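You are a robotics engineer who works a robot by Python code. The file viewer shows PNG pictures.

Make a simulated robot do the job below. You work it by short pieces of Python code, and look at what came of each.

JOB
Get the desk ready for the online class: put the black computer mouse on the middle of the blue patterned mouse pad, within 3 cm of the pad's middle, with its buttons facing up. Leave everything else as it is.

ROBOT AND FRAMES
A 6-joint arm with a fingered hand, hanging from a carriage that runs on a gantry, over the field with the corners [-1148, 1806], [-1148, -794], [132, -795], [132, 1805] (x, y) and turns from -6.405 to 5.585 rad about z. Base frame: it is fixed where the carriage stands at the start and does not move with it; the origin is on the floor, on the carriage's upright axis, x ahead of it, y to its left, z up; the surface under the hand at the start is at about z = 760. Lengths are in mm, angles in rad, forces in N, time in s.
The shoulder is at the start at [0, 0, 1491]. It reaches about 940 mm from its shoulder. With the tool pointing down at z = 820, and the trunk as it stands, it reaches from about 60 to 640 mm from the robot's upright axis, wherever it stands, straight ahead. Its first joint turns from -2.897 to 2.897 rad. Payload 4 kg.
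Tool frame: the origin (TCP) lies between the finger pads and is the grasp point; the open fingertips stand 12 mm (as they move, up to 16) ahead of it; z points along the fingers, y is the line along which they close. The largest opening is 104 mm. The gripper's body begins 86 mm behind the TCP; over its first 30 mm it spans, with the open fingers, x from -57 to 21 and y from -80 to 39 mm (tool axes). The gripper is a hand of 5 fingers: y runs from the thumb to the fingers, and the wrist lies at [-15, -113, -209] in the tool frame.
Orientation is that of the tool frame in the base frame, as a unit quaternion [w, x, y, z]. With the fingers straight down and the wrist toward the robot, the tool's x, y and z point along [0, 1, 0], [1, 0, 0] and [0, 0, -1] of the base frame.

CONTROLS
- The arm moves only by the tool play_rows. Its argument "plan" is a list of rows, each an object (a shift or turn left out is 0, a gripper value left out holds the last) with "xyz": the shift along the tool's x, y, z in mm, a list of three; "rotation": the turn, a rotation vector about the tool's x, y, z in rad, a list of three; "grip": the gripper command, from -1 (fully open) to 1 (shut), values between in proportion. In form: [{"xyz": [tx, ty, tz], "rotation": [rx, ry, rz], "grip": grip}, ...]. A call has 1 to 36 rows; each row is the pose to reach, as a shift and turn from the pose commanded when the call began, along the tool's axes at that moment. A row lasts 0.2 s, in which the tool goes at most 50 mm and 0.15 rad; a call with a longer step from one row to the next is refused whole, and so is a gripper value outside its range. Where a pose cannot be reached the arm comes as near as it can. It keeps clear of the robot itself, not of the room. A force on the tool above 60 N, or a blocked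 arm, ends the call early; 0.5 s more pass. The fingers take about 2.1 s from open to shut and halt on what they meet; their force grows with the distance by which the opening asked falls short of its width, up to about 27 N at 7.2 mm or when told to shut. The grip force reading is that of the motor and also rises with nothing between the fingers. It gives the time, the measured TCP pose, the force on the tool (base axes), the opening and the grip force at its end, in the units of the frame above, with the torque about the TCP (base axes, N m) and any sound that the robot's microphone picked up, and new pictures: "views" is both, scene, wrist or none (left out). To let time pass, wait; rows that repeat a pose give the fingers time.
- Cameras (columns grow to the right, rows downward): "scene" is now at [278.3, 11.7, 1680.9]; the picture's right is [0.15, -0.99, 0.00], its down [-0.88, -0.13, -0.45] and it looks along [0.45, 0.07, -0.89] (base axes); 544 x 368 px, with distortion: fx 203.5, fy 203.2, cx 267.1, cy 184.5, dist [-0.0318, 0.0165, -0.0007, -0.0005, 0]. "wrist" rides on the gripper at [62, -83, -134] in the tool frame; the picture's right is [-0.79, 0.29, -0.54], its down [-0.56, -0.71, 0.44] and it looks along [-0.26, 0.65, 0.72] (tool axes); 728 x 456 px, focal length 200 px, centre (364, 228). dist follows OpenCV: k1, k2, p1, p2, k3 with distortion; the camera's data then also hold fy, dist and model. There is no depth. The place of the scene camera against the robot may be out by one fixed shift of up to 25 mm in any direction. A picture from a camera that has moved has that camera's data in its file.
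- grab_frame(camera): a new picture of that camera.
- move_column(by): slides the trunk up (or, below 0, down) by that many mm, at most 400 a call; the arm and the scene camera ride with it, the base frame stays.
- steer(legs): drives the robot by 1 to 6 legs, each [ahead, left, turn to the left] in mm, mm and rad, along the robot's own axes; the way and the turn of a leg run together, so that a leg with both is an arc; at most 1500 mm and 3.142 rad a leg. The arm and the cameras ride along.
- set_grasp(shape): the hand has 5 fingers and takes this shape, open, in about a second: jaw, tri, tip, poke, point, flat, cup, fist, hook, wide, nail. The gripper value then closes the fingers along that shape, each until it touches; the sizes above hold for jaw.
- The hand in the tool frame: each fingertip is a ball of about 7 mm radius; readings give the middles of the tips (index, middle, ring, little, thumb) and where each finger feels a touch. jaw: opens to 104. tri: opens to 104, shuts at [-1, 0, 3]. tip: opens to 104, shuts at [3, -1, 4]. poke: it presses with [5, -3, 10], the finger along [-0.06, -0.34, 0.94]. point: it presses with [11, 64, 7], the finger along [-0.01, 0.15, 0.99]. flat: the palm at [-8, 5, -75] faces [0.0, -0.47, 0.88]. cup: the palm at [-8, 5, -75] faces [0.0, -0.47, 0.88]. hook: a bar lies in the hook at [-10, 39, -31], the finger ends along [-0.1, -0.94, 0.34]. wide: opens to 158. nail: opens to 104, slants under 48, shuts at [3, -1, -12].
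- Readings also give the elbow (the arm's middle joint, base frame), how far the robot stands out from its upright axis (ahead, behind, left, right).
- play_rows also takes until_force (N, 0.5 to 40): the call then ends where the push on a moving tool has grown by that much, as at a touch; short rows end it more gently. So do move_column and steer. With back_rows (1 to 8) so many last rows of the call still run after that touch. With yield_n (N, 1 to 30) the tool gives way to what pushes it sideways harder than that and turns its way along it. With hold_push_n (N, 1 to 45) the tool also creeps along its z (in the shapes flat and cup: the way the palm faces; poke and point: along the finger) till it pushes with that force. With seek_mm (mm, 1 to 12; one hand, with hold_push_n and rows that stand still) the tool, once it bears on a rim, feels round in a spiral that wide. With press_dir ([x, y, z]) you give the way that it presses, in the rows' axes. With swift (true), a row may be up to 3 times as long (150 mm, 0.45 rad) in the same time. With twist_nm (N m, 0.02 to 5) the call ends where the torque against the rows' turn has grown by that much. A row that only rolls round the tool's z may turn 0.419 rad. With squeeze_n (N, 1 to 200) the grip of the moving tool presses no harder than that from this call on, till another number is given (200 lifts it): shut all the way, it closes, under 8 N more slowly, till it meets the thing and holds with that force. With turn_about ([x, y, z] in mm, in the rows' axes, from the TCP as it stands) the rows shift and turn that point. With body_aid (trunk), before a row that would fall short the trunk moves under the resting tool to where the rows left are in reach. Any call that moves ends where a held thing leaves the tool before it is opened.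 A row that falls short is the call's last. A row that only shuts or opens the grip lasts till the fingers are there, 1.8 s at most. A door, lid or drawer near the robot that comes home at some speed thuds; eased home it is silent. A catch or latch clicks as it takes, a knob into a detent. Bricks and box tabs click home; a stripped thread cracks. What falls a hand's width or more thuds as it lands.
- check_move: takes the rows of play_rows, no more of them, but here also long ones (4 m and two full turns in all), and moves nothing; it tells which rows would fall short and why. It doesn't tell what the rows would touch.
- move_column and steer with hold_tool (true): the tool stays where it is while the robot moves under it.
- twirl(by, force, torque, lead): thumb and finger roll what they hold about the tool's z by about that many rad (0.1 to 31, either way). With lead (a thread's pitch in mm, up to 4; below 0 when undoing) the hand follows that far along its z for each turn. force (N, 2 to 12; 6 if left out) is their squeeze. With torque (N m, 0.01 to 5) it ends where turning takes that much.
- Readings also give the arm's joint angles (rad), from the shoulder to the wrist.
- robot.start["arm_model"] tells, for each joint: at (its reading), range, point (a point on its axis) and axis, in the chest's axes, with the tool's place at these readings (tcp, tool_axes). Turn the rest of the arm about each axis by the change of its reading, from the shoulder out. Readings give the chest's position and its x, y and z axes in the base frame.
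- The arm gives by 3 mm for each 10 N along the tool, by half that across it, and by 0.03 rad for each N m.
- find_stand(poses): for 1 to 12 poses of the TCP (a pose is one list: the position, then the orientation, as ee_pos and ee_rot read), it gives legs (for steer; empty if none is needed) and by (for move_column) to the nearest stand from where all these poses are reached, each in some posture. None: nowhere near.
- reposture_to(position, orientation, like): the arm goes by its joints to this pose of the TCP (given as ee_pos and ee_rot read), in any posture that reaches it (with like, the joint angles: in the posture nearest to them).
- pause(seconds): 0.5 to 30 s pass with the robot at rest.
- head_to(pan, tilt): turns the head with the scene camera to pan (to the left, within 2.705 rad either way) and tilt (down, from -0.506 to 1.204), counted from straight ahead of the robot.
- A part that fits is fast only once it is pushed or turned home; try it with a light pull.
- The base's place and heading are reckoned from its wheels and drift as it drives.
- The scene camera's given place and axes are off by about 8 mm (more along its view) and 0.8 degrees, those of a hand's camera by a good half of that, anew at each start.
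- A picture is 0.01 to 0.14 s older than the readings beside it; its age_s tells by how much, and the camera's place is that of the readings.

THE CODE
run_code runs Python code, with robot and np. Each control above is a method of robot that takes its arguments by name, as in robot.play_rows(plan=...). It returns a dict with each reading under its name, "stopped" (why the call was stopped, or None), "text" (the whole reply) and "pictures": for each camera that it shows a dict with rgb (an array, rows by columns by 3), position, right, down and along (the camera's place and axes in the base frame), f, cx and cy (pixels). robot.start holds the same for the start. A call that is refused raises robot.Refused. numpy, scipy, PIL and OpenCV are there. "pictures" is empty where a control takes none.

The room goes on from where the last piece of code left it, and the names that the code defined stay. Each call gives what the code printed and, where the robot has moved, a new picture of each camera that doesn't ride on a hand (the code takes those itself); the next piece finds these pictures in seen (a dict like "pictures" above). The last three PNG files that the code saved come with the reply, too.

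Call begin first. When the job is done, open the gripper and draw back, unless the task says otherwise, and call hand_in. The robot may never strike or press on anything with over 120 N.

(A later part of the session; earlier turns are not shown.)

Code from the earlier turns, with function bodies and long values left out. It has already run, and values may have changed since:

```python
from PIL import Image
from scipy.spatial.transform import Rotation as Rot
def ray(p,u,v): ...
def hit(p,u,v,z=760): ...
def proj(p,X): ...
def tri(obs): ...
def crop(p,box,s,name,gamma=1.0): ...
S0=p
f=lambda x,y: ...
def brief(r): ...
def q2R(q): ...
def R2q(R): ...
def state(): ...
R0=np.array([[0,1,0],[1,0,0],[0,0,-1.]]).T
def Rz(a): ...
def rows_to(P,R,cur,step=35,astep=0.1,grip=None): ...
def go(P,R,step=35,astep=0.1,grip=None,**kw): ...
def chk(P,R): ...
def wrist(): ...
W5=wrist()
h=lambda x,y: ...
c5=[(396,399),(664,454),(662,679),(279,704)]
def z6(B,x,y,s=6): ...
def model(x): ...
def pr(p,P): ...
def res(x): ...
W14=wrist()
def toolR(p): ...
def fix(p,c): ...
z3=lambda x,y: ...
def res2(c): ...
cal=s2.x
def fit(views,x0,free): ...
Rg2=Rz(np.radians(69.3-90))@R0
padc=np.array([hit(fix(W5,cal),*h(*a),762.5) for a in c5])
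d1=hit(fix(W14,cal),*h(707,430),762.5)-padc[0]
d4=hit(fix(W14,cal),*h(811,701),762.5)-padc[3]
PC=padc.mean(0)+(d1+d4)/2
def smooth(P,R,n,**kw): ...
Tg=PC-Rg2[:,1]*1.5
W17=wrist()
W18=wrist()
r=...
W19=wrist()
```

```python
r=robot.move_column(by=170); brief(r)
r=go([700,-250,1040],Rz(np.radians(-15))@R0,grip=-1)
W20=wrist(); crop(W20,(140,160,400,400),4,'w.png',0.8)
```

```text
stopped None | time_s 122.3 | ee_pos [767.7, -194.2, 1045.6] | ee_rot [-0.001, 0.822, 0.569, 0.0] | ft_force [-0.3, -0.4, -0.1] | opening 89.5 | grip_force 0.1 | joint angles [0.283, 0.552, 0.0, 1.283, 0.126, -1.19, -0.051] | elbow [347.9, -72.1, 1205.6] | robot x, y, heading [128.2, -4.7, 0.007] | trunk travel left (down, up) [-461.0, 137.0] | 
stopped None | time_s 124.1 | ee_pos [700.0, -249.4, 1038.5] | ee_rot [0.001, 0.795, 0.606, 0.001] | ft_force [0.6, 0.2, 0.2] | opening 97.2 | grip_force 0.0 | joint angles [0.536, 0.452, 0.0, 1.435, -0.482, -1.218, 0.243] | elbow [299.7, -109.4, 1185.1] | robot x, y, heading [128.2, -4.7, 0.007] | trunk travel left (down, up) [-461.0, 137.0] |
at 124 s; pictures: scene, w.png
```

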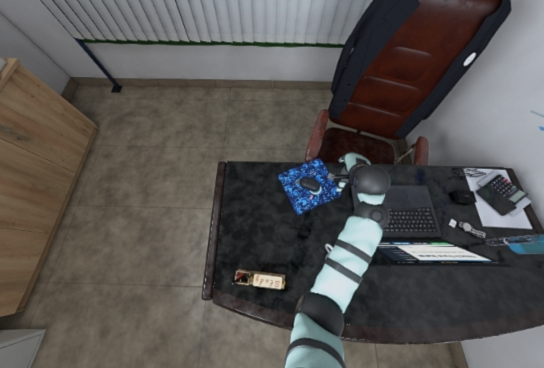

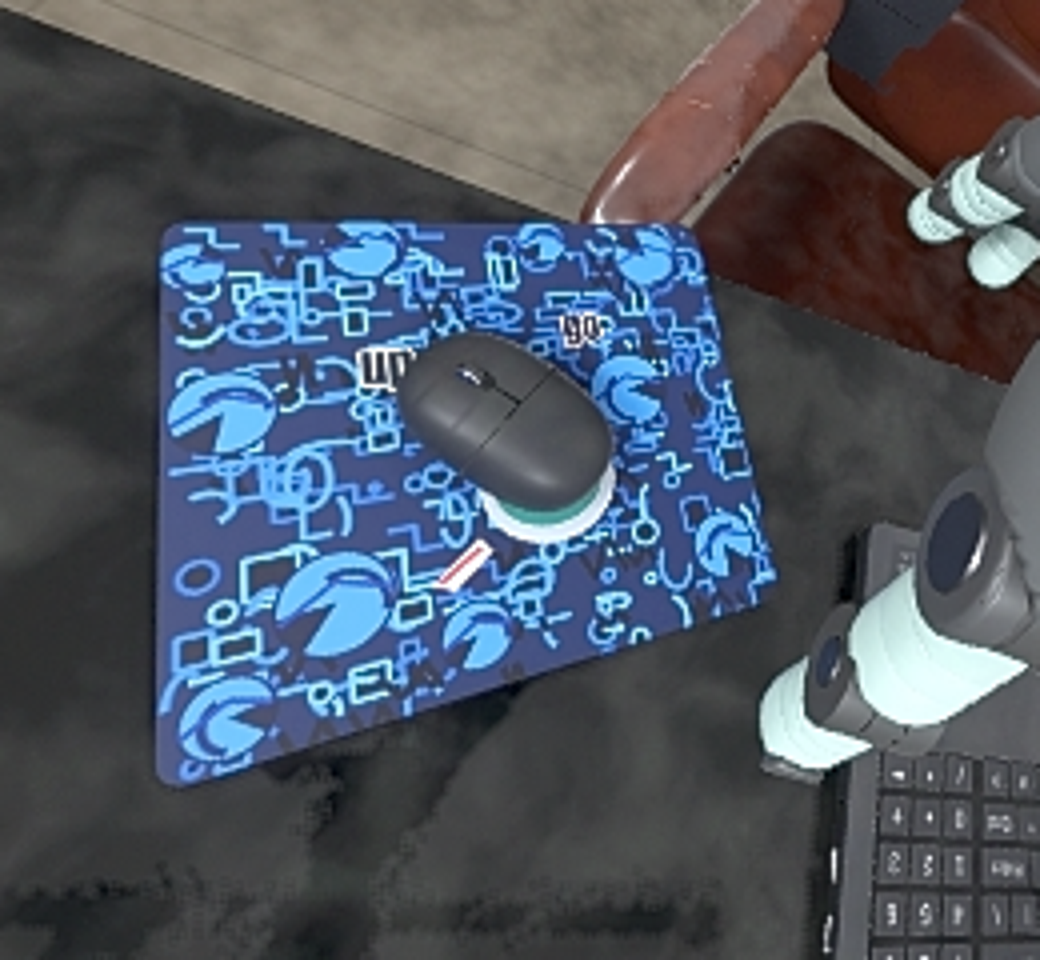

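```python
F=fix(W20,cal);z4=lambda x,y:z6((140,160),x,y,4)
pc=np.array([hit(F,*z4(*k),763) for k in [(161,221),(696,225),(780,598),(156,793)]]);print(pc,pc.mean(0))
mc=hit(F,*z4(520,400),796.5);print(mc,np.linalg.norm((mc-pc.mean(0))[:2]))
r=go([540,-20,1100],R0)
r=robot.steer(legs=[[-128,5,0]]); brief(r)
r=go([389,99,1060],R0)
r=robot.head_to(pan=0.148,tilt=1.1)
SF=r['pictures']['scene']
a=Image.fromarray(S0['rgb']).crop((200,130,544,330)).resize((1032,600),Image.BICUBIC)
b=Image.fromarray(SF['rgb']).crop((200,130,544,330)).resize((1032,600),Image.BICUBIC)
o=Image.new('RGB',(1032,1200));o.paste(a,(0,0));o.paste(b,(0,600));o.save('cmp.png')
crop(wrist(),(0,0,728,456),2,'w.png',0.9)
```

```text
[[ 818.796  -37.595  763.   ]
 [ 922.283 -257.823  763.   ]
 [ 720.554 -350.429  763.   ]
 [ 619.143 -132.058  763.   ]] [ 770.194 -194.476  763.   ]
[ 772.932 -194.9    796.5  ] 2.7703469456472707
stopped None | time_s 128.2 | ee_pos [622.0, -137.1, 1069.2] | ee_rot [0.004, 0.754, 0.657, 0.001] | ft_force [0.6, 0.5, -0.2] | opening 97.2 | grip_force 0.1 | joint angles [0.529, 0.332, 0.0, 1.827, -1.457, -1.339, 1.138] | elbow [267.4, -88.6, 1168.6] | robot x, y, heading [128.2, -4.7, 0.007] | trunk travel left (down, up) [-461.0, 137.0] | 
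stopped None | time_s 129.7 | ee_pos [494.6, -131.4, 1069.1] | ee_rot [0.003, 0.753, 0.658, 0.0] | ft_force [-0.8, -0.7, -0.4] | opening 97.2 | grip_force 0.0 | joint angles [0.529, 0.332, 0.0, 1.827, -1.457, -1.339, 1.136] | elbow [139.1, -81.1, 1163.7] | robot x, y, heading [-1.1, -2.5, 0.004] | trunk travel left (down, up) [-460.0, 138.0] | 
stopped None | time_s 130.8 | ee_pos [484.7, -112.9, 1065.8] | ee_rot [0.006, 0.751, 0.661, 0.001] | ft_force [0.4, 0.5, 0.5] | opening 97.2 | grip_force 0.1 | joint angles [0.496, 0.3, 0.0, 1.873, -1.478, -1.354, 1.176] | elbow [130.5, -72.9, 1161.5] | robot x, y, heading [-1.5, -2.4, 0.004] | trunk travel left (down, up) [-460.0, 138.0] |
at 133 s; pictures: scene, cmp.png, w.png
```

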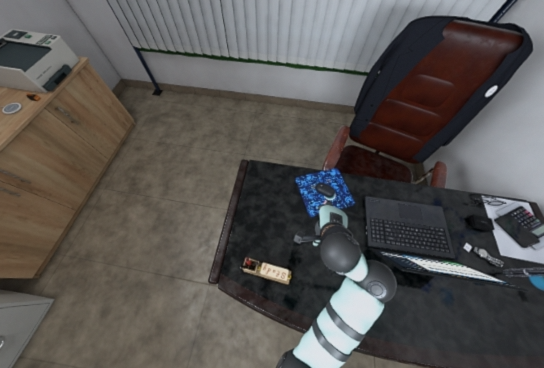

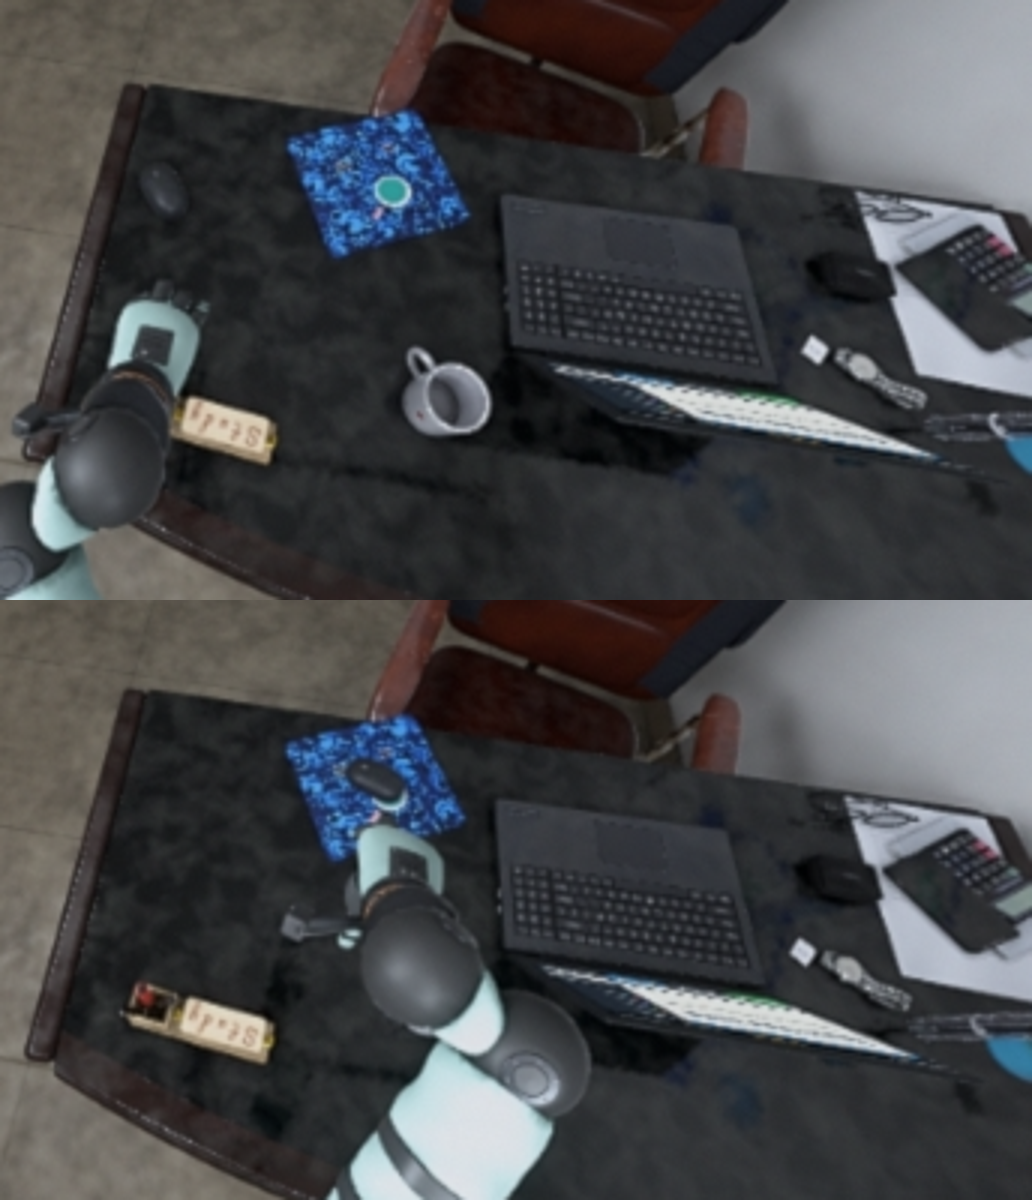

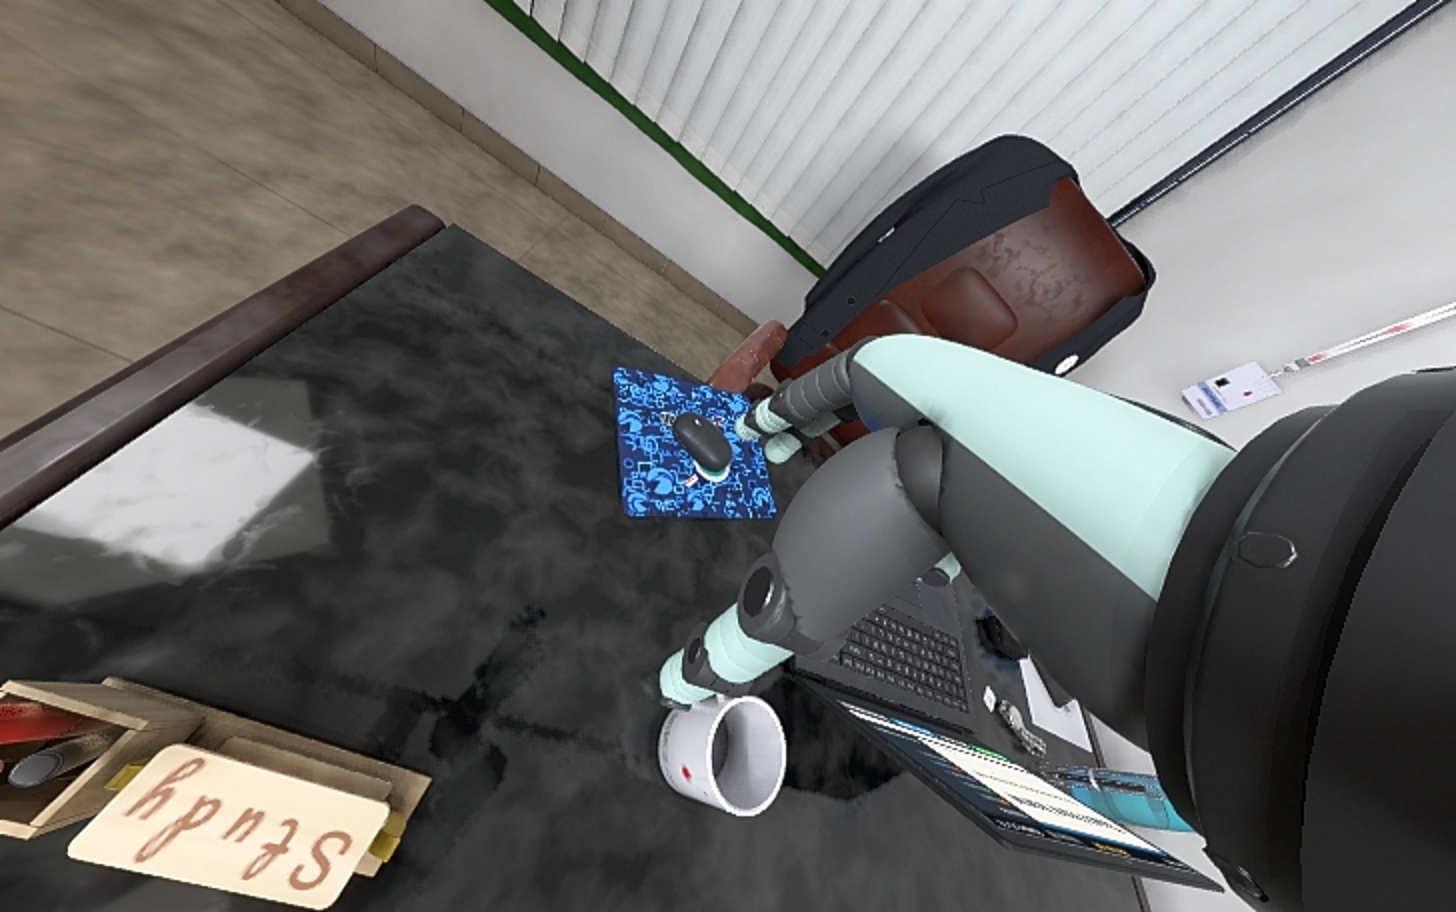

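Request:
hand_in()

```text
Handed in.
```

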